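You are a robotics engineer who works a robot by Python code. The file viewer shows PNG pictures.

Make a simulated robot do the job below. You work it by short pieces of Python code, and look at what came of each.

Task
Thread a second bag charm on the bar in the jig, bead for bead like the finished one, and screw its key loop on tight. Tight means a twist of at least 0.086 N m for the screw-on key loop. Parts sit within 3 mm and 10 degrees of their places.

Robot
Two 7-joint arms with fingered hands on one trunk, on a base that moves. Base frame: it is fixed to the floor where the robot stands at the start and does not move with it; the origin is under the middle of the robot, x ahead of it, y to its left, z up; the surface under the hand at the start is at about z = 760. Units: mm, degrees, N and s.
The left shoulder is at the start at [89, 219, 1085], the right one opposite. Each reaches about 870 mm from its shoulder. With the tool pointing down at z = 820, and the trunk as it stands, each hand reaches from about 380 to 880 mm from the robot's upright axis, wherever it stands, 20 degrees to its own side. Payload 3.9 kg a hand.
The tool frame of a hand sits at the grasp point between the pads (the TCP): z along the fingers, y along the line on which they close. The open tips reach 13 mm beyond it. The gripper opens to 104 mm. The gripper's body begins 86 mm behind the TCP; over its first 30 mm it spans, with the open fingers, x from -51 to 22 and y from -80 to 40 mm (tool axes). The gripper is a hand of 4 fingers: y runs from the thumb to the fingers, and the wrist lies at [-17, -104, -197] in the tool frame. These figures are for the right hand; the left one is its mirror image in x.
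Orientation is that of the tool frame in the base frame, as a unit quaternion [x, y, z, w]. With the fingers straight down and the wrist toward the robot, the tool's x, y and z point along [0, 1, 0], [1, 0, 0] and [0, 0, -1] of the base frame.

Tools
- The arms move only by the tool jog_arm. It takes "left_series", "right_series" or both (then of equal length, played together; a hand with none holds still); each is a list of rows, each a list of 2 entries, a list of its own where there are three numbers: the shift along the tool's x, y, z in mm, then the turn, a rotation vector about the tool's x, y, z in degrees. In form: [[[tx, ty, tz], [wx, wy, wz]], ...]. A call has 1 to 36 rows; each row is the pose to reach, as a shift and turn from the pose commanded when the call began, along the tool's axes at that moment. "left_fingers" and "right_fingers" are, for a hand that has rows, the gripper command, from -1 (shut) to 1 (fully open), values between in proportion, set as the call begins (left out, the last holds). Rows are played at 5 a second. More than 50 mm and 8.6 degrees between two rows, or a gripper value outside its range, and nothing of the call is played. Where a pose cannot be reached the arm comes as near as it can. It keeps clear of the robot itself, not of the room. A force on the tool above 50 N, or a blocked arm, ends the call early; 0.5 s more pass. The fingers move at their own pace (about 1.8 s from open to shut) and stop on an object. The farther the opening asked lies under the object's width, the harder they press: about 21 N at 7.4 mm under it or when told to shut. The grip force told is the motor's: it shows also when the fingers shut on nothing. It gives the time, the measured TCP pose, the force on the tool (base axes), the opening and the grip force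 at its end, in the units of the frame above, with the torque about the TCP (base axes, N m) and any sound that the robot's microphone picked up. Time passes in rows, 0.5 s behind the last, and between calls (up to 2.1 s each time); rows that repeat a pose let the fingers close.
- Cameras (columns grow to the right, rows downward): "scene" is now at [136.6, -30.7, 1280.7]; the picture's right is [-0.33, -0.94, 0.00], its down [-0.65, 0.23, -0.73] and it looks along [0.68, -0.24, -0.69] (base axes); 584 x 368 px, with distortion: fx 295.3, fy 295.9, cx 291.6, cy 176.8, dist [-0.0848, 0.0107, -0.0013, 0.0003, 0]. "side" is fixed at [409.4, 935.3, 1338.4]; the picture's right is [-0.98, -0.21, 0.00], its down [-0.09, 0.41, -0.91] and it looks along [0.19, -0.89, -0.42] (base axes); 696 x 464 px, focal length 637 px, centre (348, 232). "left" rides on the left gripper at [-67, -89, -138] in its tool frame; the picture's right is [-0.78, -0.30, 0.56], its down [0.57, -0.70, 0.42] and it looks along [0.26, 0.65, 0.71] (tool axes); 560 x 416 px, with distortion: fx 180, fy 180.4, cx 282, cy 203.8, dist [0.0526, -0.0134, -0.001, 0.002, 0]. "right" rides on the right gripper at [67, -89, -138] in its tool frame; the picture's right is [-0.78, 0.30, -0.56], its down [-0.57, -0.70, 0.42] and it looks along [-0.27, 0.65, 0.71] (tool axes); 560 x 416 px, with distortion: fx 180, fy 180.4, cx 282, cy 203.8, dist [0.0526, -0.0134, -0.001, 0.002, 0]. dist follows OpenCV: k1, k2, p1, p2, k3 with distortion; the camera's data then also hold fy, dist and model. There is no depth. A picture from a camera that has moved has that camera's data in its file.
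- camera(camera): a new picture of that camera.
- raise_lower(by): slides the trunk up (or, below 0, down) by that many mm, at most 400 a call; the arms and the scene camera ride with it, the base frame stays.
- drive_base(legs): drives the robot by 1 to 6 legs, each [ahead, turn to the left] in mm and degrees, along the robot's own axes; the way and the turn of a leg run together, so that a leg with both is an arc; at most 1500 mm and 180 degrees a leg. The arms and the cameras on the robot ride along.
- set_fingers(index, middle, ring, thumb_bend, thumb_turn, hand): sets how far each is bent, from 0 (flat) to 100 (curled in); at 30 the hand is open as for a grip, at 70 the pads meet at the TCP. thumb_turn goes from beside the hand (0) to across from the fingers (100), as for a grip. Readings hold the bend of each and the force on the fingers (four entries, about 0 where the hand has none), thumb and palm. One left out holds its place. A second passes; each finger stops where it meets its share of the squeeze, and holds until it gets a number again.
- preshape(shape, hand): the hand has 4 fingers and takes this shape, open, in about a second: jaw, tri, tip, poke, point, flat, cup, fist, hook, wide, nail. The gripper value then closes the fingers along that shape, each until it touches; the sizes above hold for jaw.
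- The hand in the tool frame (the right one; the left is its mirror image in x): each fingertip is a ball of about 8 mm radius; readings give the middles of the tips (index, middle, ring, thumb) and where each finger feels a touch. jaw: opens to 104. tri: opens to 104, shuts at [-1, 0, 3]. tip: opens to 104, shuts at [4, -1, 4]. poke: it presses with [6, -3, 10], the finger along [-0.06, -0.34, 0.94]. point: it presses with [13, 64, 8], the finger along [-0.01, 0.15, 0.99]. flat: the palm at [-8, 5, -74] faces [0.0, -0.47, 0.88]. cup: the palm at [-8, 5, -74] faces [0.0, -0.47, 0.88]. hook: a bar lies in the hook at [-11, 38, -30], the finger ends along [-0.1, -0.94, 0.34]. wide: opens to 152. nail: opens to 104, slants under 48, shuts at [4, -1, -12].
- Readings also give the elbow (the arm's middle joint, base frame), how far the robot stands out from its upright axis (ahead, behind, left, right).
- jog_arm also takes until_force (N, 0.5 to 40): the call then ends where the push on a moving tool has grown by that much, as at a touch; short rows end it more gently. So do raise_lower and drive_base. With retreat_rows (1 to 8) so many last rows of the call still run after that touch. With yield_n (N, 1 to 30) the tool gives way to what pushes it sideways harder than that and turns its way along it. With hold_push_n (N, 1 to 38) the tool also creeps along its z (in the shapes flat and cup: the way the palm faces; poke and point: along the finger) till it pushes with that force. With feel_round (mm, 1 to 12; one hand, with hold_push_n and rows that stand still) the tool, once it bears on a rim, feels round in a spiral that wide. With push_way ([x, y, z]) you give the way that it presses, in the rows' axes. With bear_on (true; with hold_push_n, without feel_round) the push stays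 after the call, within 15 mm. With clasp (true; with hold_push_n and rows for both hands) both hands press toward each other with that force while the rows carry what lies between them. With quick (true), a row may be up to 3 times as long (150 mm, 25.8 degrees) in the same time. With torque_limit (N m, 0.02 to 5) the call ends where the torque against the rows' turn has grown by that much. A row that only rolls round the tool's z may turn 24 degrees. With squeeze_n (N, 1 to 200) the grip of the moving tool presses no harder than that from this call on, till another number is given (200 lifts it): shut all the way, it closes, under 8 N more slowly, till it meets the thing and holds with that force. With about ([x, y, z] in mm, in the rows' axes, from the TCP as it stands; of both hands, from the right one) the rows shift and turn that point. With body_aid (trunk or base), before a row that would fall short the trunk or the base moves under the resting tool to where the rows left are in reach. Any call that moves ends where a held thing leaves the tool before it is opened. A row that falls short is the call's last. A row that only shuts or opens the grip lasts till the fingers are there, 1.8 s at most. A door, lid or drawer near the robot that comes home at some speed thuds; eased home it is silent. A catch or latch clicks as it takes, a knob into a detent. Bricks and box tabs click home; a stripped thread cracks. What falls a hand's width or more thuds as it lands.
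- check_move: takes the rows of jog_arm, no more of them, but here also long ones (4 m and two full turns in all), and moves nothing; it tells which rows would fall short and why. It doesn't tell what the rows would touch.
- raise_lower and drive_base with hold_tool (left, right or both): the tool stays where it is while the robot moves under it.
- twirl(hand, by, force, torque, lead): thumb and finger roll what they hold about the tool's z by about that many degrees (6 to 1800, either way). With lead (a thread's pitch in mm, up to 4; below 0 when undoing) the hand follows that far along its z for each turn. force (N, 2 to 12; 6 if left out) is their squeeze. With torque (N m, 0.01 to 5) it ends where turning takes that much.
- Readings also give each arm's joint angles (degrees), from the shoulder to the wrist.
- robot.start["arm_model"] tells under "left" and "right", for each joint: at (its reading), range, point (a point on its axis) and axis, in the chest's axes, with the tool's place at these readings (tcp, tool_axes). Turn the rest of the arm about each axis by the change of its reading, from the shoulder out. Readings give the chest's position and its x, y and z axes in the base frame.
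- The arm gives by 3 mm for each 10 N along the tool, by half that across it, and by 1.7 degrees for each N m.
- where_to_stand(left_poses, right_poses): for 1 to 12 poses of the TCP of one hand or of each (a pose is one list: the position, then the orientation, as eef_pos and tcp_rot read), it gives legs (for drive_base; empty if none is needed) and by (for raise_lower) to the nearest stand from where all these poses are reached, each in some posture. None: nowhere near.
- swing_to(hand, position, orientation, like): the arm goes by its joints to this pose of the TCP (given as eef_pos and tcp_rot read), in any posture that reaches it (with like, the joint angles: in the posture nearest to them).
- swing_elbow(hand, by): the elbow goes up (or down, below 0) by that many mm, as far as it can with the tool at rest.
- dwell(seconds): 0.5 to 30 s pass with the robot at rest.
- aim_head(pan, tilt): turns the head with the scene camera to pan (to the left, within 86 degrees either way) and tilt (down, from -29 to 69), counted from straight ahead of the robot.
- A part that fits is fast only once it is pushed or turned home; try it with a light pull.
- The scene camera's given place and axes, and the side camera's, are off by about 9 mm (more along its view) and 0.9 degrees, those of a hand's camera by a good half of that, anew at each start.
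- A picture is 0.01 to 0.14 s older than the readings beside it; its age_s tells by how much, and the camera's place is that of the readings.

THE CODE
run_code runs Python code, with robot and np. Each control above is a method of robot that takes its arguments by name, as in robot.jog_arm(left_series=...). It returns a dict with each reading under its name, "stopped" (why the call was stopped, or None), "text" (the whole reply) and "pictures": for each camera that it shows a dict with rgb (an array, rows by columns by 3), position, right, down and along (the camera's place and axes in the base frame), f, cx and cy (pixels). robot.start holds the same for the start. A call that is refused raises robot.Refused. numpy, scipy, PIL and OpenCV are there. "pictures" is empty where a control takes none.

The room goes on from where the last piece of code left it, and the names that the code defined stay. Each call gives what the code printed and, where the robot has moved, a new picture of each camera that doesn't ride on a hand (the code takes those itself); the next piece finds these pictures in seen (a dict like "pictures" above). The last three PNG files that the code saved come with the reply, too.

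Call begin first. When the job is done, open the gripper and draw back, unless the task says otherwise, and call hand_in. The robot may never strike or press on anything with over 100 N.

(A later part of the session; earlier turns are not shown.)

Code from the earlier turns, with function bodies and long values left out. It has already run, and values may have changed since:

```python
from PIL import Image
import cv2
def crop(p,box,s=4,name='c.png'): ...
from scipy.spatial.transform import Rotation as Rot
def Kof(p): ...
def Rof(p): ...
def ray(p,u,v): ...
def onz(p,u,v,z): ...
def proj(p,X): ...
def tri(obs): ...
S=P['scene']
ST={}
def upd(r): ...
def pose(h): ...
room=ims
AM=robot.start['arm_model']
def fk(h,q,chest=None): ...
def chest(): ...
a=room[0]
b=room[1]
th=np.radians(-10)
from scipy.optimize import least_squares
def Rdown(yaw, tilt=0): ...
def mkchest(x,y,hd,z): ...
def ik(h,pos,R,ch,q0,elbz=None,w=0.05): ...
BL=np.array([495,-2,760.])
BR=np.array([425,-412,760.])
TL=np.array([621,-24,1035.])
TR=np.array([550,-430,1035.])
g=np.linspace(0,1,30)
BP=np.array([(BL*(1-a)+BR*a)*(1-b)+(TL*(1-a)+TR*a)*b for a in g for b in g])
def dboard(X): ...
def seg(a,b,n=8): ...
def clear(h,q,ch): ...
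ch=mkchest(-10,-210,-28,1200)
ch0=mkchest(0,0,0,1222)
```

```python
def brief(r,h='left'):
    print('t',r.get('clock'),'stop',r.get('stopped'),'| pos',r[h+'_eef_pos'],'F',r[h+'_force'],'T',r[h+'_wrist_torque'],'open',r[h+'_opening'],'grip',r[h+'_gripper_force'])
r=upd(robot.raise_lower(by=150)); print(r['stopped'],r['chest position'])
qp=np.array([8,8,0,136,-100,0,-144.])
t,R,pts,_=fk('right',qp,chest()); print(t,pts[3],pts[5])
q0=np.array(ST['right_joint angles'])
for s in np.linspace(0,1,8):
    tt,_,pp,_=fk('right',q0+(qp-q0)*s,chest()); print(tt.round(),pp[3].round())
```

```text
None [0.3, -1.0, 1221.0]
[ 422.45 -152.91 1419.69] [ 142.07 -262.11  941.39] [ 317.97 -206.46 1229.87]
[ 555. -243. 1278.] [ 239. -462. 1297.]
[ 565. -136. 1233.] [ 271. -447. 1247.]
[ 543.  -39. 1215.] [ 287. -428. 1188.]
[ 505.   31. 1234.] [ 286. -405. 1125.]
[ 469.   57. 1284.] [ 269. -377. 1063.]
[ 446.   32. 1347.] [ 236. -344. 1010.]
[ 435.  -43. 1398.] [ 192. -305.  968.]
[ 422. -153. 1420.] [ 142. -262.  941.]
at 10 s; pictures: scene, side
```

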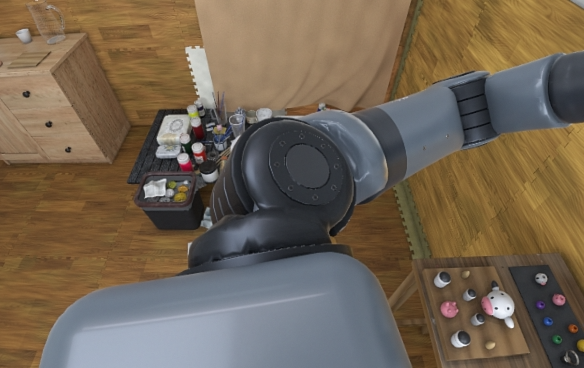

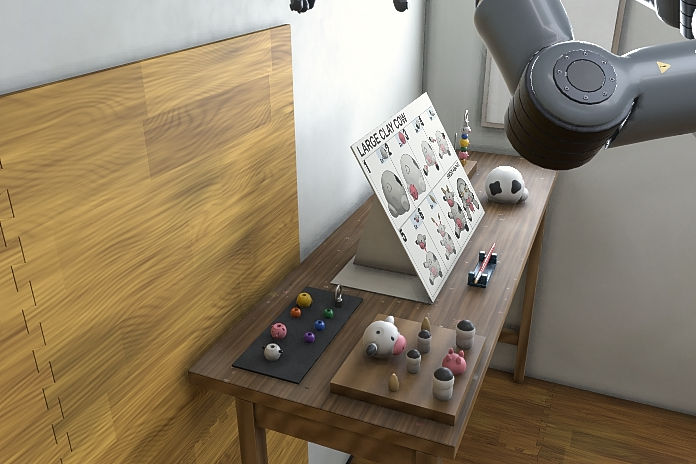

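```python
def path(h,qa,qb,n=7):
    for s in np.linspace(0,1,n):
        tt,_,pp,_=fk(h,np.array(qa)+(np.array(qb)-np.array(qa))*s,chest()); print('  tcp',tt.round(),'wr',pp[5].round(),'el',pp[3].round())
qm=np.array([35,55,-5,125,-100,35,-144.]);qp=np.array([8,10,15,136,-100,0,-144.])
path('right',q0,qm);print();path('right',qm,qp)
```

```text
tcp [ 555. -243. 1278.] wr [ 451. -260. 1475.] el [ 239. -462. 1297.]
  tcp [ 564. -184. 1261.] wr [ 446. -236. 1443.] el [ 251. -459. 1271.]
  tcp [ 561. -128. 1252.] wr [ 436. -219. 1413.] el [ 258. -456. 1242.]
  tcp [ 547.  -79. 1255.] wr [ 422. -208. 1387.] el [ 261. -454. 1210.]
  tcp [ 526.  -40. 1270.] wr [ 404. -202. 1364.] el [ 259. -450. 1178.]
  tcp [ 499.  -16. 1295.] wr [ 384. -202. 1344.] el [ 251. -446. 1145.]
  tcp [ 469.   -9. 1328.] wr [ 363. -205. 1327.] el [ 238. -441. 1112.]

  tcp [ 469.   -9. 1328.] wr [ 363. -205. 1327.] el [ 238. -441. 1112.]
  tcp [ 454.  -14. 1359.] wr [ 356. -210. 1315.] el [ 233. -421. 1075.]
  tcp [ 444.  -36. 1390.] wr [ 350. -218. 1302.] el [ 223. -398. 1040.]
  tcp [ 437.  -72. 1416.] wr [ 342. -228. 1288.] el [ 207. -372. 1009.]
  tcp [ 433. -121. 1434.] wr [ 334. -241. 1274.] el [ 188. -344.  982.]
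  tcp [ 428. -180. 1440.] wr [ 325. -255. 1258.] el [ 166. -313.  960.]
  tcp [ 420. -245. 1434.] wr [ 314. -270. 1240.] el [ 141. -280.  944.]
at 10 s; pictures: none, as the robot has not moved
```

```python
def rows_to(h,pos,R=None,step=40,astep=7,hold=0):
    p0,R0=pose(h)
    d=R0.inv().apply(np.array(pos,float)-p0)
    w=np.zeros(3) if R is None else np.degrees((R0.inv()*R).as_rotvec())
    n=max(1,int(np.ceil(np.linalg.norm(d)/step)),int(np.ceil(np.linalg.norm(w)/astep)))
    rows=[[(d*i/n).tolist(),(w*i/n).tolist()] for i in range(1,n+1)]
    return rows+[rows[-1]]*hold
def move(pos,R=None,h='left',step=40,astep=7,hold=0,quiet=False,**kw):
    r=upd(robot.jog_arm(**{h+'_series':rows_to(h,pos,R,step,astep,hold)},**kw))
    if not quiet or r['stopped']: brief(r,h)
    return r
r=move([560,280,1180],Rdown(0)); print(r['left_joint angles'],r['left_elbow'])
for q in (qm,qp):
    t,R,pts,_=fk('right',q,chest())
    r=upd(robot.swing_to(hand='right',position=t.tolist(),orientation=Rot.from_matrix(R).as_quat().tolist(),like=q.tolist())); brief(r,'right'); print(r['right_joint angles'])
r=upd(robot.aim_head(pan=0,tilt=50)); print(r['text'])
```

```text
t 12.4 stop None | pos [558.3, 279.4, 1182.3] F [-1.5, -0.6, -0.2] T [0.04, -0.03, -0.02] open 103.6 grip 0.0
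[40.2, 70.5, -11.2, 122.3, 65.8, -94.9, 44.9] [219.5, 476.4, 1183.2]
t 14.9 stop None | pos [470.3, -9.9, 1330.4] F [-1.0, 0.2, -0.9] T [0.03, -0.03, 0.01] open 104.0 grip 0.0
[86.9, 98.4, -61.8, 129.5, -123.2, 0.4, -87.0]
Traceback (most recent call last):
  File "code9", line 16, in <module>
    r=upd(robot.swing_to(hand='right',position=t.tolist(),orientation=Rot.from_matrix(R).as_quat().tolist(),like=q.tolist())); brief(r,'right'); print(r['right_joint angles'])
          ~~~~~~~~~~~~~~^^^^^^^^^^^^^^^^^^^^^^^^^^^^^^^^^^^^^^^^^^^^^^^^^^^^^^^^^^^^^^^^^^^^^^^^^^^^^^^^^^^^^^^^^^^^^^^^^^^^
Refused: it found no way there; nothing moved
at 15 s; pictures: scene, side
```

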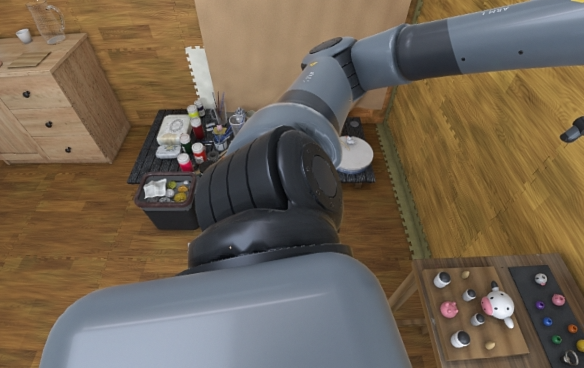

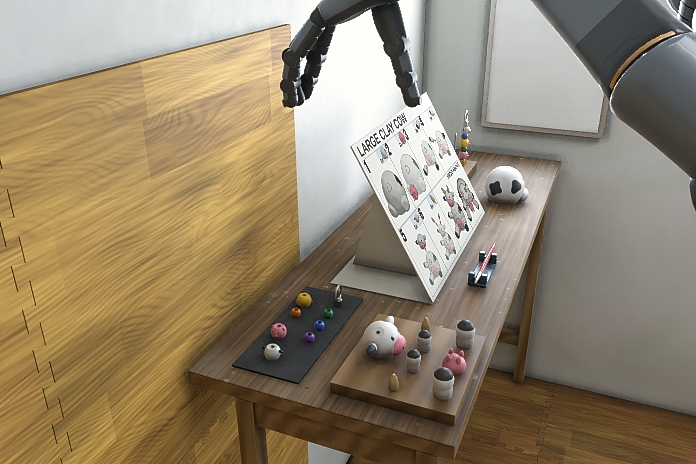

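```python
print(ST['right_elbow'])
r=upd(robot.swing_elbow(hand='right',by=-250)); print(r['stopped'],r['right_elbow'],r['right_joint angles'],r['right_eef_pos'])
t,R,pts,_=fk('right',qp,chest())
rows=rows_to('right',t,Rot.from_matrix(R))
print(len(rows)); print(robot.check_move(right_series=rows)['text'])
```

```text
[163.5, -486.1, 1333.4]
None [163.9, -483.4, 1332.1] [86.8, 98.2, -61.8, 129.4, -123.2, 0.4, -87.1] [470.7, -9.4, 1330.0]
11
every row is in reach
right fingertips at the last pose, as now bent (base frame): [[437.0, -292.0, 1467.0], [457.0, -288.0, 1455.0], [475.0, -286.0, 1439.0], [393.0, -196.0, 1412.0]]
at 16 s; pictures: scene, side
```

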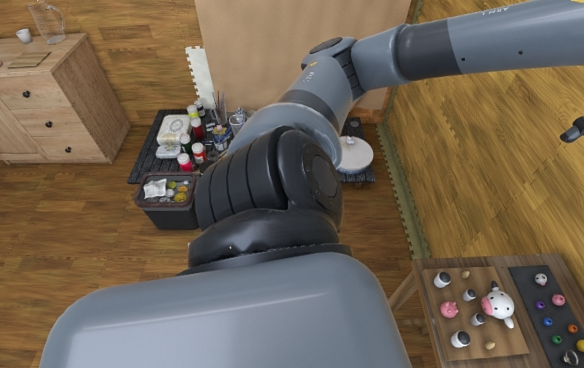

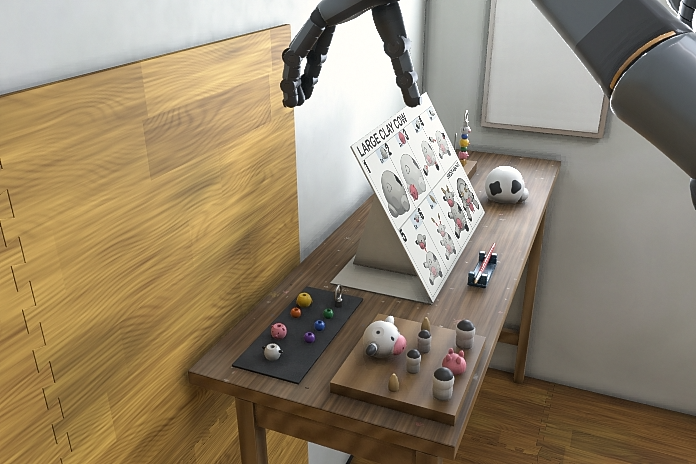

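```python
r=move(t,Rot.from_matrix(R),h='right'); print(r['right_elbow'],r['right_joint angles'])
r=upd(robot.swing_elbow(hand='right',by=-300)); print(r['text'])
r=upd(robot.aim_head(pan=-20,tilt=40))
```

```text
t 18.6 stop None | pos [420.1, -244.2, 1434.5] F [0.1, 0.5, 0.6] T [0.0, 0.01, -0.01] open 104.0 grip 0.1
[135.3, -297.5, 945.6] [7.1, 12.5, 21.9, 138.9, -130.5, 4.2, -106.6]
clock: 19.1
left_eef_pos: [556.6, 280.0, 1181.7]
left_tcp_rot: [0.707, 0.707, 0.0, 0.0]
left_force: [-0.8, 0.0, -0.7]
left_wrist_torque: [-0.02, 0.02, -0.02]
left_opening: 103.6
left_gripper_force: 0.0
left_shape: jaw
left_bend: [30.0, 30.0, 30.0, 30.0, 98.0]
left_finger forces: [0.0, 0.0, 0.1, 0.0, 0.0, 0.0]
left_fingertips: [[-12.2, 59.7, 3.2], [10.7, 60.4, 4.2], [35.0, 60.0, 0.2], [0.1, -59.7, 0.5]]
left_joint angles: [40.1, 70.5, -11.1, 122.4, 65.8, -94.9, 45.0]
left_elbow: [219.5, 476.4, 1183.2]
right_eef_pos: [420.3, -243.5, 1434.5]
right_tcp_rot: [0.256, 0.266, 0.914, -0.17]
right_force: [-0.3, 0.5, 0.1]
right_wrist_torque: [-0.03, 0.01, -0.01]
right_opening: 104.0
right_gripper_force: 0.0
right_shape: jaw
right_bend: [30.0, 30.0, 30.0, 30.0, 98.0]
right_finger forces: [0.0, 0.1, 0.0, 0.0, 0.0, 0.1]
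right_fingertips: [[11.4, 59.9, 3.1], [-11.1, 61.1, 3.7], [-35.2, 59.7, -0.1], [-0.2, -59.5, 0.4]]
right_joint angles: [7.1, 12.7, 21.9, 138.8, -130.4, 4.0, -106.6]
right_elbow: [135.4, -293.8, 949.6]
right hand out of reach, approached as far as the arm can: row 1
trunk travel left (down, up): [-675.0, 265.0]
robot x, y, heading: [0.1, -0.8, 0.0]
stands out: [634.0, 235.0, 553.0, 375.0]
chest position: [0.2, 1.4, 1222.0]
chest axes: [[1.0, 0.0, -0.0002], [0.0, 1.0, -0.0002], [0.0002, 0.0002, 1.0]]
head pan, tilt: [80.0, 50.1]
at 21 s; pictures: scene, side
```

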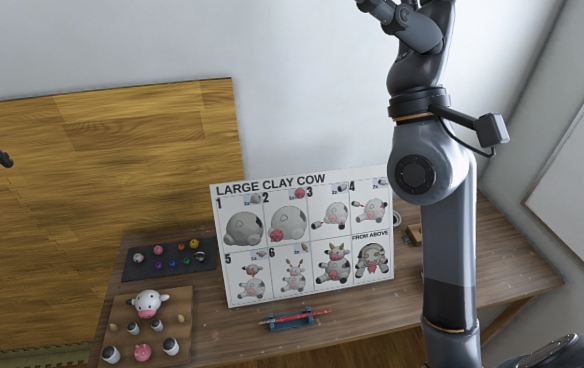

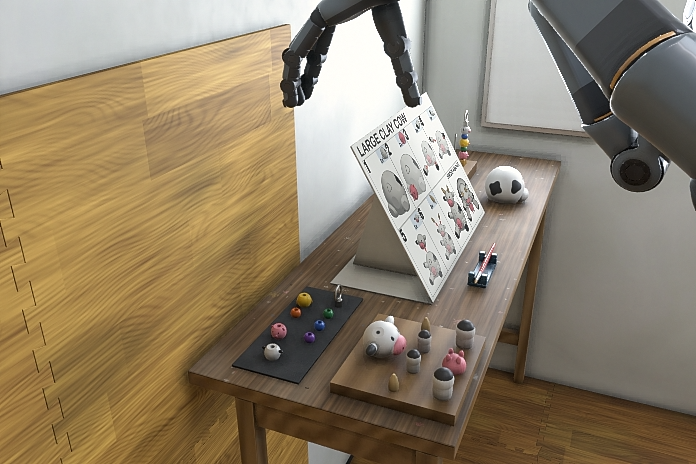

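```python
r=upd(robot.drive_base(legs=[[0,55],[-190,0],[0,-83]])); print(r['stopped'],r['robot x, y, heading'])
r=upd(robot.aim_head(pan=0,tilt=45))
```

```text
None [-108.7, -154.8, -24.7]
at 30 s; pictures: scene, side
```

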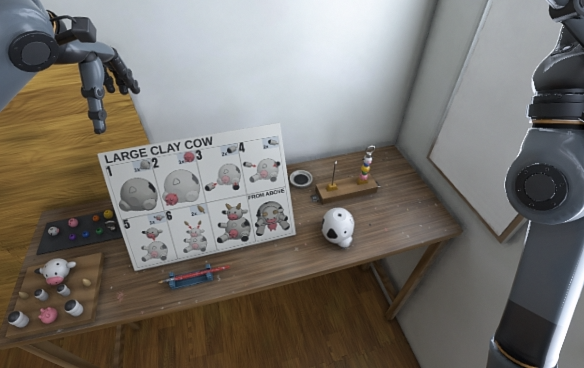

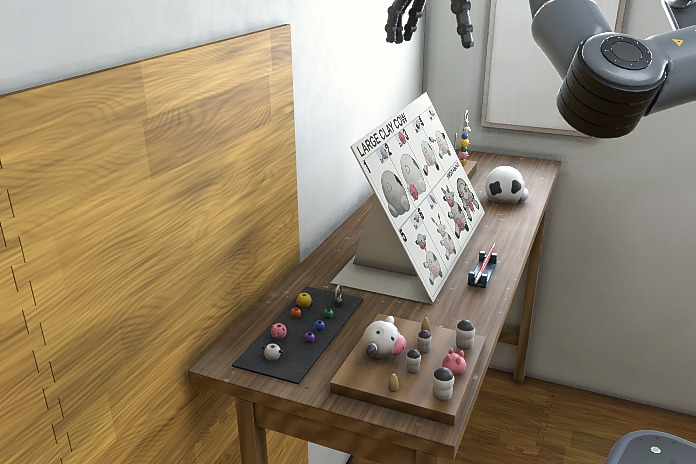

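```python
r=upd(robot.drive_base(legs=[[120,0]])); print(r['stopped'],r['robot x, y, heading'],r['left_eef_pos'],r['left_tcp_rot'],r['left_joint angles'],r['stands out'])
ch=chest()
qL=np.array(ST['left_joint angles'])
for name,pos,yaws in [('cow',(690,198,775),(-30,0,30,60)),('pig',(695,145,775),(-75,-60,-30)),('loop',(628,38,790),(-75,-60,-40)),('chick',(685,50,775),(-75,-60,-40)),('jig lo',(515,-579,810),(-50,-20,10,30)),('jig hi',(515,-579,930),(-50,-20,10,30))]:
    for yaw in yaws:
        q,e=ik('left',np.array(pos),Rdown(yaw),ch,np.array([40,60,-40,80,60,-50,50.]),elbz=1150)
        print(name,yaw,round(e,1),q.round(),fk('left',q,ch)[2][3].round(),{k:int(v) for k,v in clear('left',q,ch).items()})
```

```text
None [-2.4, -206.8, -25.1] [626.5, -187.0, 1180.5] [0.844, 0.537, -0.001, 0.0] [40.1, 70.5, -11.1, 122.4, 65.8, -94.9, 45.0] [636.0, 235.0, 553.0, 375.0]
cow -30 0.0 [  3.  78. -26.  66. 116. -32. -45.] [ 310.  207. 1150.] {'upper': 337, 'fore': 223, 'wrist': 204, 'cam': 169, 'hand': 224}
cow 0 0.0 [ -7.  79. -28.  80.  53. -21.  42.] [ 283.  222. 1150.] {'upper': 364, 'fore': 178, 'wrist': 182, 'cam': 119, 'hand': 195}
cow 30 0.0 [ -2.  79. -36.  83.  31. -39.  90.] [ 295.  216. 1150.] {'upper': 352, 'fore': 123, 'wrist': 133, 'cam': 104, 'hand': 174}
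cow 60 0.0 [ 13.  78. -50.  81.  39. -60. 114.] [ 331.  193. 1150.] {'upper': 313, 'fore': 83, 'wrist': 93, 'cam': 134, 'hand': 177}
pig -75 0.2 [  40.   61.  -50.   21.  132.  -73. -103.] [ 408.   99. 1129.] {'upper': 197, 'fore': 160, 'wrist': 180, 'cam': 201, 'hand': 149}
pig -60 0.0 [ 25.  74. -47.  49. 136. -53. -83.] [ 365.  165. 1149.] {'upper': 272, 'fore': 192, 'wrist': 174, 'cam': 174, 'hand': 162}
pig -30 0.0 [  2.  78. -28.  76. 102. -27. -28.] [ 309.  208. 1150.] {'upper': 338, 'fore': 176, 'wrist': 159, 'cam': 116, 'hand': 181}
loop -75 0.0 [  3.  78. -24.  85. 116. -49. -69.] [ 311.  206. 1150.] {'upper': 335, 'fore': 109, 'wrist': 53, 'cam': 94, 'hand': 47}
loop -60 0.0 [ -6.  78. -18.  93. 104. -38. -48.] [ 289.  219. 1150.] {'upper': 358, 'fore': 101, 'wrist': 47, 'cam': 74, 'hand': 63}
loop -40 0.0 [-14.  78. -17. 102.  74. -27.  -5.] [ 267.  229. 1150.] {'upper': 378, 'fore': 86, 'wrist': 37, 'cam': 46, 'hand': 75}
chick -75 0.0 [ 28.  73. -48.  62. 129. -53. -81.] [ 371.  159. 1149.] {'upper': 264, 'fore': 123, 'wrist': 102, 'cam': 106, 'hand': 104}
chick -60 0.0 [ 17.  76. -39.  74. 119. -40. -61.] [ 345.  182. 1150.] {'upper': 296, 'fore': 118, 'wrist': 95, 'cam': 79, 'hand': 120}
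chick -40 0.0 [  7.  78. -35.  86.  92. -26. -20.] [ 320.  201. 1150.] {'upper': 326, 'fore': 95, 'wrist': 83, 'cam': 40, 'hand': 103}
jig lo -50 0.0 [  75.   16. -101.   70.   42.  -40.   76.] [ 423. -170. 1150.] {'upper': 139, 'fore': 27, 'wrist': 48, 'cam': 132, 'hand': 69}
jig lo -20 0.0 [  77.    8. -103.   64.   44.  -59.  103.] [ 400. -208. 1150.] {'upper': 153, 'fore': 67, 'wrist': 91, 'cam': 180, 'hand': 88}
jig lo 10 0.0 [  81.   -8. -109.   44.   64.  -72.  119.] [ 343. -265. 1149.] {'upper': 193, 'fore': 104, 'wrist': 117, 'cam': 216, 'hand': 107}
jig lo 30 15.4 [  82.  -23. -123.   21.   89.  -76.  124.] [ 282. -295. 1136.] {'upper': 237, 'fore': 131, 'wrist': 113, 'cam': 216, 'hand': 71}
jig hi -50 0.0 [ 71.  22. -77.  83.  42. -60.  60.] [ 437. -139. 1150.] {'upper': 133, 'fore': 75, 'wrist': 81, 'cam': 161, 'hand': 69}
jig hi -20 0.0 [ 73.  14. -79.  78.  37. -78.  89.] [ 419. -178. 1150.] {'upper': 142, 'fore': 100, 'wrist': 106, 'cam': 201, 'hand': 91}
jig hi 10 0.0 [ 76.   2. -77.  61.  40. -94. 110.] [ 381. -232. 1150.] {'upper': 166, 'fore': 120, 'wrist': 121, 'cam': 227, 'hand': 92}
jig hi 30 0.0 [  78.  -13.  -68.   36.   36. -100.  117.] [ 323. -279. 1150.] {'upper': 209, 'fore': 143, 'wrist': 129, 'cam': 235, 'hand': 78}
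at 32 s; pictures: scene, side
```

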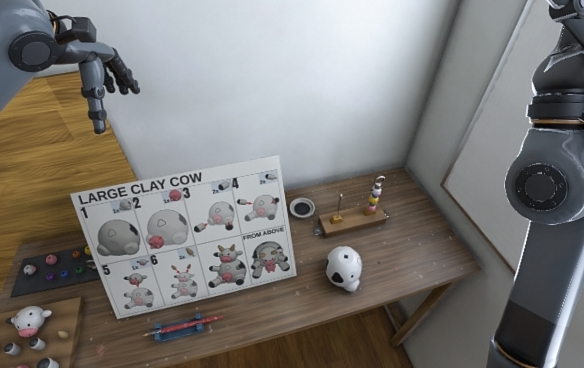

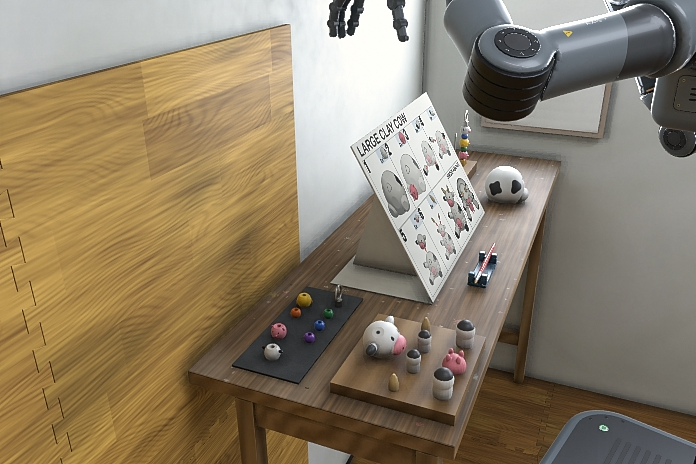

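```python
def stat():
    print('q',ST['left_joint angles'],'elb',ST['left_elbow'],'chest z',ST['chest position'][2],{k:int(v) for k,v in clear('left',np.array(ST['left_joint angles']),chest()).items()})
SH=[]
def snap(cam='left',tag=''):
    c=robot.camera(camera=cam); p=dict(c['pictures'][cam]); p['tcp'],p['Rt']=pose('left'); p['tag']=tag; p['cam']=cam; p['tips']=np.array(ST['left_fingertips']); SH.append(p); return p
def show(p,name='a.png',s=2):
    Image.fromarray(p['rgb']).resize((int(p['rgb'].shape[1]*s),int(p['rgb'].shape[0]*s)),Image.LANCZOS).save(name)
r=move([540,-400,1130],Rdown(-20)); stat()
r=move([500,-560,1080],Rdown(-15)); stat()
p=snap(); show(p); print({k:v for k,v in p.items() if k not in('rgb',)})
```

```text
t 33.3 stop None | pos [539.1, -402.9, 1131.7] F [-0.7, -0.5, 0.4] T [0.0, -0.01, -0.01] open 103.6 grip 0.0
q [64.7, 41.8, -45.8, 116.7, 45.7, -105.5, 73.8] elb [458.8, -37.3, 1172.7] chest z 1222.5 {'upper': 143, 'fore': 153, 'wrist': 167, 'cam': 232, 'hand': 114}
t 34.9 stop None | pos [500.9, -556.2, 1077.9] F [-0.1, -0.3, -0.5] T [-0.01, -0.01, -0.01] open 103.6 grip 0.1
q [76.2, 16.5, -60.5, 88.5, 38.5, -100.0, 84.9] elb [429.0, -173.8, 1178.4] chest z 1224.2 {'upper': 152, 'fore': 161, 'wrist': 163, 'cam': 259, 'hand': 109}
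{'position': array([ 396.8, -597.2, 1218. ]), 'right': array([-0.49, -0.67, -0.55]), 'down': array([-0.53,  0.74, -0.43]), 'along': array([ 0.69,  0.08, -0.72]), 'f': 180.0, 'cx': 282.0, 'cy': 203.8, 'fy': 180.4, 'dist': array([ 0.05, -0.01, -0.  ,  0.  ,  0.  ]), 'model': 'radial', 'age_s': 0.02, 'tcp': array([ 500.9, -556.2, 1077.9]), 'Rt': Rotation.from_matrix(array([[ 0.26,  0.96, -0.  ],
                            [ 0.96, -0.26, -0.  ],
                            [-0.  , -0.  , -1.  ]])), 'tag': '', 'cam': 'left', 'tips': array([[-12.2,  59.7,   3.2],
       [ 10.7,  60.4,   4.2],
       [ 35. ,  60. ,   0.2],
       [  0.1, -59.7,   0.5]])}
at 35 s; pictures: scene, side, a.png
```

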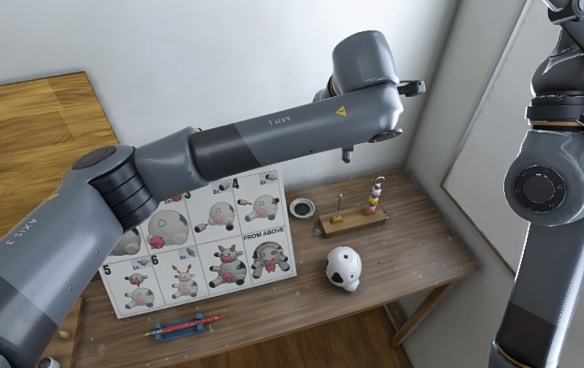

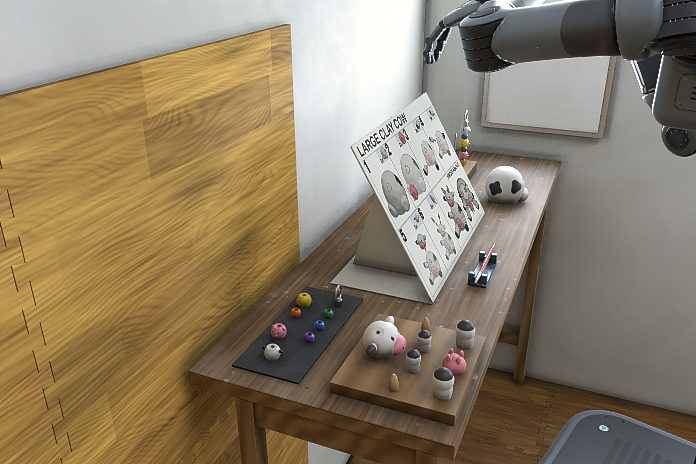

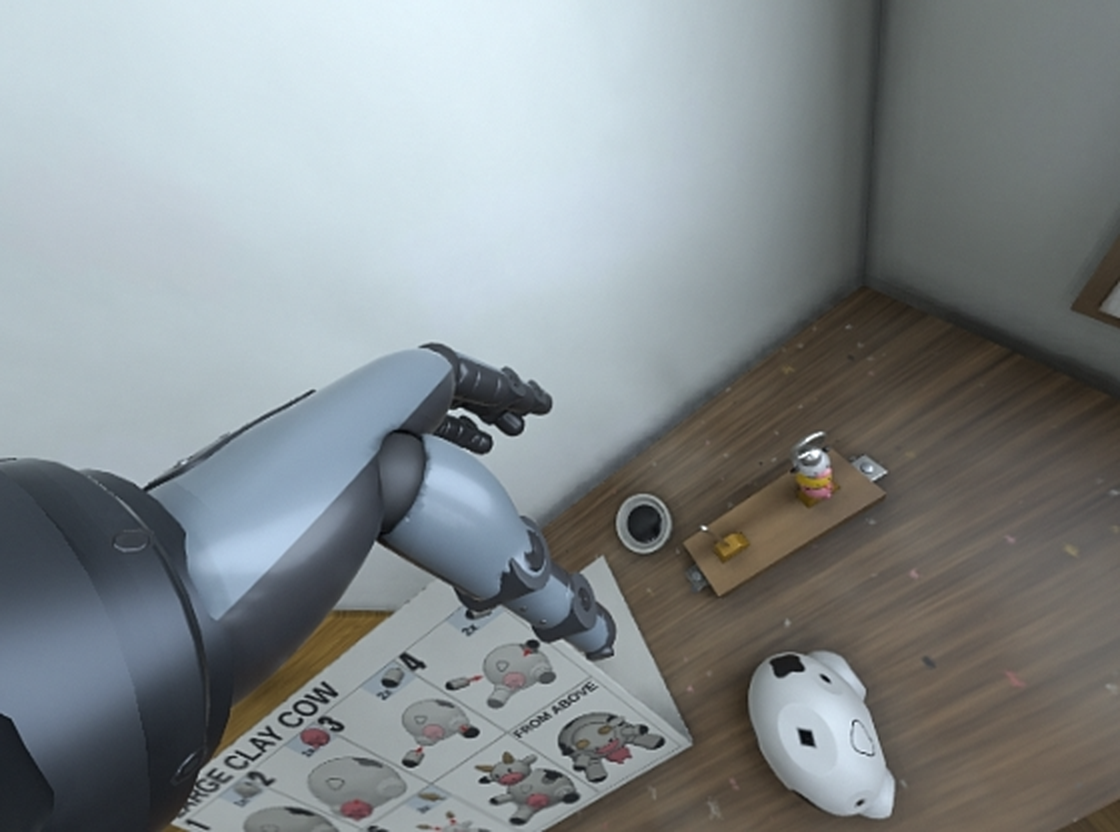

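```python
Z=[[0,0,0],[0,0,0]]
def grip(g,n=2,**kw):
    return upd(robot.jog_arm(left_series=[Z]*n,left_fingers=g,**kw))
tiles=[]
for sh in ('tri','nail','tip'):
    r=upd(robot.preshape(shape=sh,hand='left')); row=[]
    for g in (-0.3,-0.55,-0.7,-1):
        r=grip(g,3); print(sh,g,r['left_opening'],r['left_bend'],r['left_fingertips'])
        p=snap(tag=sh); row.append(cv2.resize(p['rgb'][170:340,200:350],None,fx=2.6,fy=2.6,interpolation=cv2.INTER_CUBIC))
    tiles.append(np.hstack(row))
Image.fromarray(np.vstack(tiles)).save('a.png')
```

```text
tri -0.3 33.8 [56.0, 56.0, 95.0, 57.0, 100.0] [[-8.4, 26.9, 3.6], [10.8, 25.0, 4.5], [30.2, -7.0, -54.3], [0.3, -27.2, 2.4]]
tri -0.55 22.3 [61.0, 61.0, 95.0, 62.0, 100.0] [[-8.7, 18.8, 4.1], [11.5, 20.1, 4.4], [30.2, -7.0, -54.3], [-0.2, -18.9, 2.8]]
tri -0.7 13.8 [65.0, 67.0, 96.0, 64.0, 100.0] [[-8.2, 14.4, 3.9], [10.9, 13.5, 2.8], [30.2, -7.4, -55.9], [0.1, -10.2, 1.1]]
tri -1 0.0 [70.0, 72.0, 99.0, 70.0, 100.0] [[-7.6, 4.9, 4.3], [11.1, 1.8, 2.5], [30.8, -7.6, -60.1], [1.3, -2.6, 1.3]]
nail -0.3 37.3 [68.0, 93.0, 95.0, 47.0, 100.0] [[-9.9, 24.9, -11.5], [11.2, -4.4, -46.1], [30.1, -7.1, -54.5], [0.7, -27.0, -13.0]]
nail -0.55 24.6 [72.0, 93.0, 95.0, 50.0, 100.0] [[-9.3, 18.6, -11.9], [11.2, -4.4, -46.1], [30.1, -7.1, -54.5], [-0.9, -19.8, -13.7]]
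nail -0.7 14.8 [73.0, 93.0, 95.0, 50.0, 100.0] [[-7.9, 13.5, -12.3], [11.2, -4.4, -46.1], [30.1, -7.1, -54.5], [-1.1, -15.8, -12.9]]
nail -1 0.0 [77.0, 96.0, 98.0, 56.0, 100.0] [[-7.3, 0.2, -13.5], [11.0, -3.6, -51.5], [29.9, -5.7, -59.0], [1.1, -5.5, -15.5]]
tip -0.3 37.8 [57.0, 93.0, 95.0, 56.0, 100.0] [[-9.2, 24.7, 3.6], [10.7, -4.3, -46.0], [29.9, -7.4, -54.3], [-0.7, -27.4, 2.8]]
tip -0.55 22.1 [61.0, 93.0, 95.0, 61.0, 100.0] [[-7.3, 19.0, 4.8], [10.7, -4.3, -46.0], [29.9, -7.4, -54.3], [-0.4, -20.3, 3.2]]
tip -0.7 16.0 [66.0, 93.0, 95.0, 64.0, 100.0] [[-7.8, 13.9, 4.1], [10.9, -4.0, -45.0], [29.9, -7.4, -54.3], [0.6, -16.5, 1.7]]
tip -1 0.2 [74.0, 96.0, 98.0, 74.0, 100.0] [[-5.7, -6.1, 0.1], [11.2, -3.6, -50.3], [29.9, -7.0, -59.0], [4.9, 2.6, -1.0]]
at 57 s; pictures: scene, side, a.png
```

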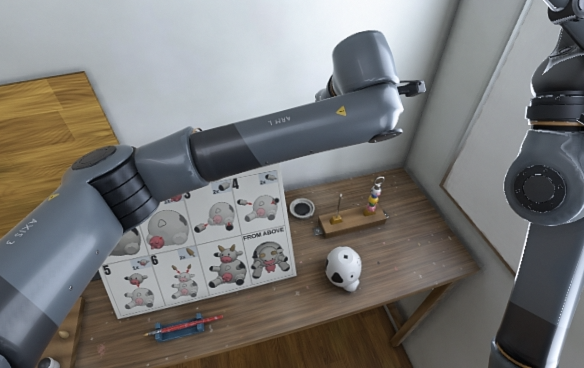

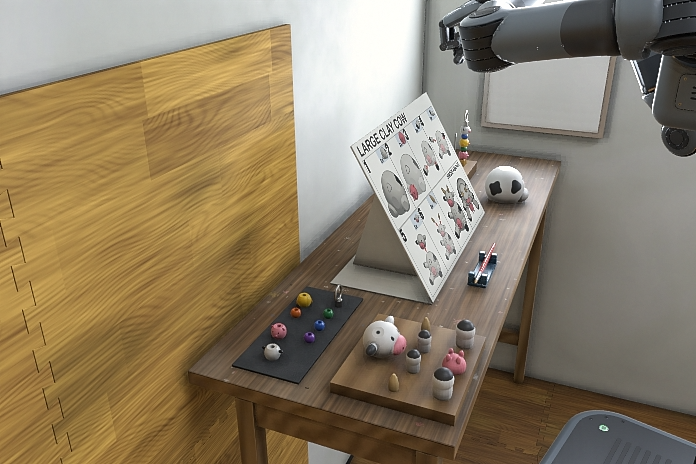

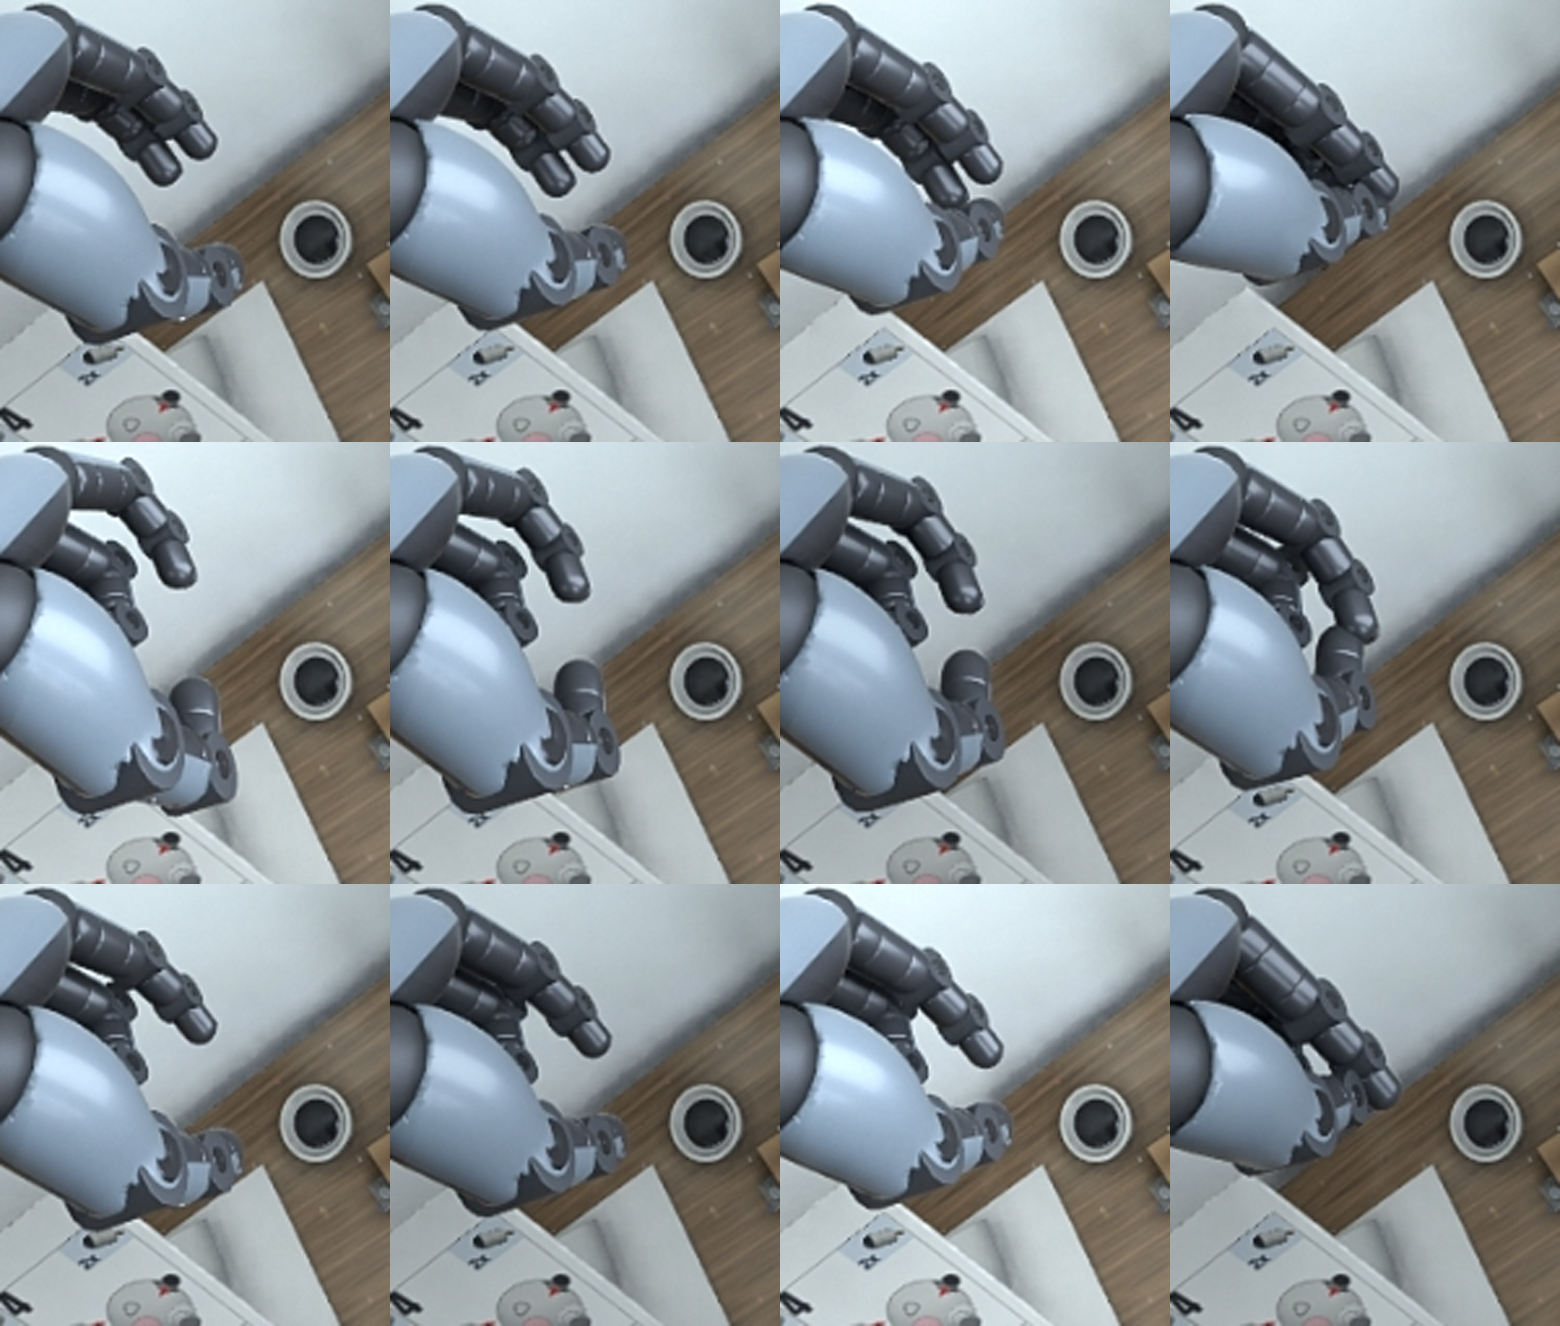

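```python
r=upd(robot.preshape(shape='tri',hand='left')); r=grip(-0.55,3)
JV=[]
for pos,yaw in [((500,-560,1040),-15),((440,-600,1000),-15),((500,-620,1000),-45),((470,-540,1000),5)]:
    r=move(pos,Rdown(yaw),hold=2); stat(); JV.append(snap(tag='jig'))
def tilesat(ps,X,half=60,s=4,cols=2,name='a.png',marks=None):
    out=[]
    for p in ps:
        u,v=proj(p,X); x0=int(round(u))-half;y0=int(round(v))-half
        im=Image.fromarray(p['rgb']).crop((x0,y0,x0+2*half,y0+2*half)).resize((2*half*s,2*half*s),Image.BICUBIC)
        im=np.array(im)
        if marks is not None:
            for m in np.atleast_2d(proj(p,marks)):
                cv2.drawMarker(im,(int((m[0]-x0+.5)*s),int((m[1]-y0+.5)*s)),(255,0,0),cv2.MARKER_CROSS,8,1)
        out.append(im); p['org']=(x0,y0,s)
    while len(out)%cols: out.append(np.zeros_like(out[0]))
    Image.fromarray(np.vstack([np.hstack(out[i:i+cols]) for i in range(0,len(out),cols)])).save(name)
    print([p['org'] for p in ps])
tilesat(JV,[505,-625,830],half=75,s=5)
```

```text
t 61.7 stop None | pos [502.0, -560.8, 1040.0] F [-0.8, -0.5, -0.6] T [0.01, -0.02, 0.01] open 22.9 grip 0.1
q [73.7, 15.2, -63.4, 86.4, 35.8, -97.1, 86.0] elb [423.7, -176.9, 1163.7] chest z 1222.3 {'upper': 146, 'fore': 146, 'wrist': 140, 'cam': 240, 'hand': 100}
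t 63.0 stop None | pos [436.7, -600.5, 998.1] F [0.4, 0.6, -0.3] T [-0.03, 0.02, -0.02] open 22.9 grip 0.0
q [76.3, 7.2, -71.1, 82.7, 36.9, -95.9, 95.7] elb [396.7, -211.6, 1157.1] chest z 1219.0 {'upper': 157, 'fore': 161, 'wrist': 183, 'cam': 289, 'hand': 141}
t 64.6 stop None | pos [499.7, -620.4, 1005.6] F [-0.5, 0.4, 0.1] T [-0.01, 0.01, 0.03] open 22.9 grip 0.1
q [77.6, 14.9, -70.0, 77.9, 45.0, -70.6, 61.6] elb [422.5, -187.2, 1175.7] chest z 1220.7 {'upper': 153, 'fore': 136, 'wrist': 156, 'cam': 232, 'hand': 119}
t 67.0 stop None | pos [470.7, -537.8, 999.0] F [0.3, 0.4, 0.5] T [0.03, -0.01, 0.01] open 22.9 grip 0.0
q [73.0, 13.0, -69.7, 88.3, 38.0, -107.7, 109.8] elb [415.8, -182.0, 1151.6] chest z 1223.0 {'upper': 145, 'fore': 148, 'wrist': 125, 'cam': 233, 'hand': 53}
[(297, 171, 5), (247, 157, 5), (262, 191, 5), (304, 151, 5)]
at 67 s; pictures: scene, side, a.png
```

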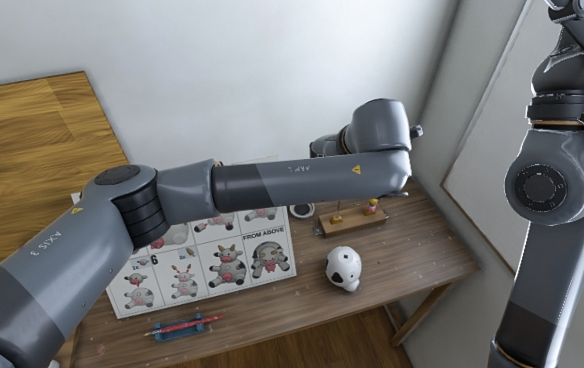

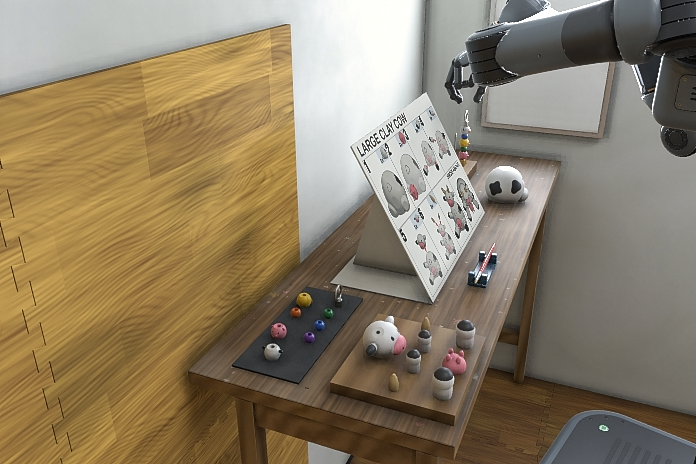

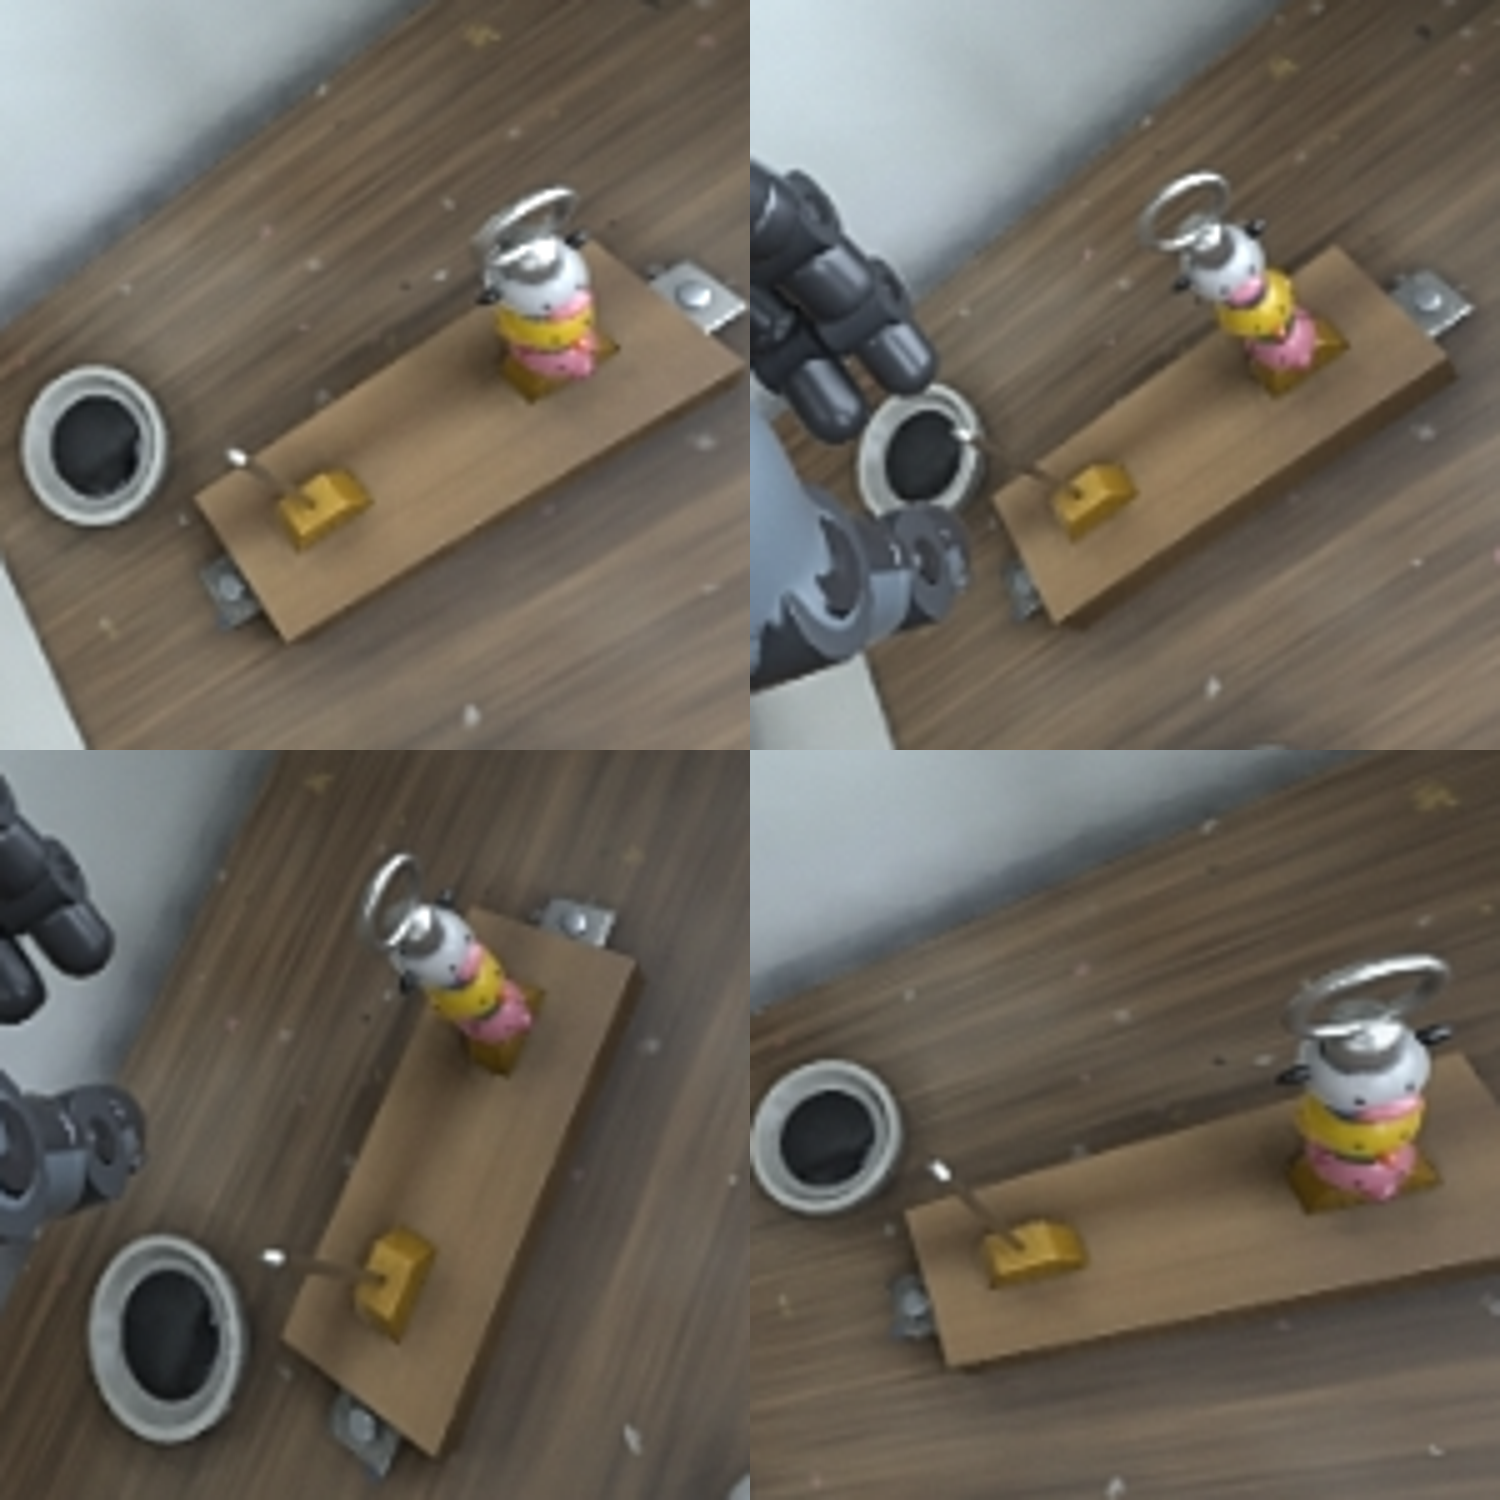

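```python
def tp(p,x,y,i,cols=2,size=750):
    x0,y0,s=p['org']; return (p,x0+(x-(i%cols)*size)/s-.5,y0+(y-(i//cols)*size)/s-.5)
F={'tip':[(237,457),(965,436),(273,1256),(939,1170)],
'barbase':[(311,503),(1080,495),(384,1280),(1022,1246)],
'c_fl':[(287,641),(1059,623),(436,1457),(948,1364)],
'c_bl':[(195,497),(993,497),(283,1334),(906,1211)],
'c_fr':[(747,365),(1445,354),(635,961),None],
'c_br':[(596,241),(1337,246),(473,906),(1460,1052)],
'screwR':[(693,296),(1430,299),(573,922),None],
'screwL':[(230,588),None,(362,1421),(914,1306)],
'cow':[(541,274),(1225,265),(438,944),(1368,1072)],
'earL':[(486,296),(1180,286),(406,984),(1291,1075)],
'earR':[(576,239),(1254,227),(447,898),(1436,1034)],
'nose':[(572,308),(1245,293),(472,963),(1388,1111)],
'pot':[(94,445),(922,460),(168,1338),(826,1137)],
'ringtop':[(527,206),(1178,188),(379,884),(1368,968)]}
G={}
for k,v in F.items():
    X,e=tri([tp(JV[i],*a,i) for i,a in enumerate(v) if a]); G[k]=X; print(k,X,np.array(e).tolist())
```

```text
tip [ 495.02 -577.95  896.62] [[1.3, 0.1], [-0.0, -0.4], [1.5, 3.5], [-0.4, -3.0]]
barbase [ 495.75 -577.8   809.94] [[1.3, 0.2], [0.0, -0.3], [1.3, 2.6], [-0.7, -2.5]]
c_fl [ 475.42 -534.03  789.28] [[1.0, 0.1], [-0.2, -0.1], [1.4, 3.4], [0.1, -2.5]]
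c_bl [ 529.54 -545.45  797.63] [[1.3, 0.2], [0.0, -0.3], [0.9, 3.2], [-0.2, -2.4]]
c_fr [ 445.54 -706.12  794.72] [[0.0, -1.0], [-0.4, -0.7], [1.2, 1.4]]
c_br [ 497.3  -714.29  800.97] [[0.4, -0.5], [-0.5, -0.1], [2.0, 1.8], [-0.3, -2.4]]
screwR [ 473.55 -725.85  764.71] [[0.4, -1.0], [-0.4, -0.7], [1.0, 1.5]]
screwL [ 495.01 -534.54  804.58] [[2.0, 0.3], [0.8, 3.8], [-0.4, -3.1]]
cow [ 475.36 -672.75  888.52] [[1.8, 0.8], [-0.1, -0.3], [1.9, 2.4], [-1.3, -4.5]]
earL [ 481.22 -659.55  889.02] [[1.5, 0.4], [0.0, -0.5], [1.9, 2.2], [-1.6, -3.5]]
earR [ 475.32 -686.09  891.45] [[2.1, 0.0], [-0.1, 0.1], [1.8, 2.1], [-1.9, -3.9]]
nose [ 465.74 -670.15  886.18] [[1.4, 0.4], [-0.2, -0.4], [2.3, 2.2], [-1.5, -3.8]]
pot [ 587.51 -520.44  771.02] [[0.7, 0.3], [0.3, -0.5], [0.6, 2.1], [-0.4, -1.5]]
ringtop [ 479.43 -676.01  927.55] [[0.8, -0.1], [-0.3, 0.3], [2.2, 1.8], [-0.8, -3.8]]
at 67 s; pictures: none, as the robot has not moved
```

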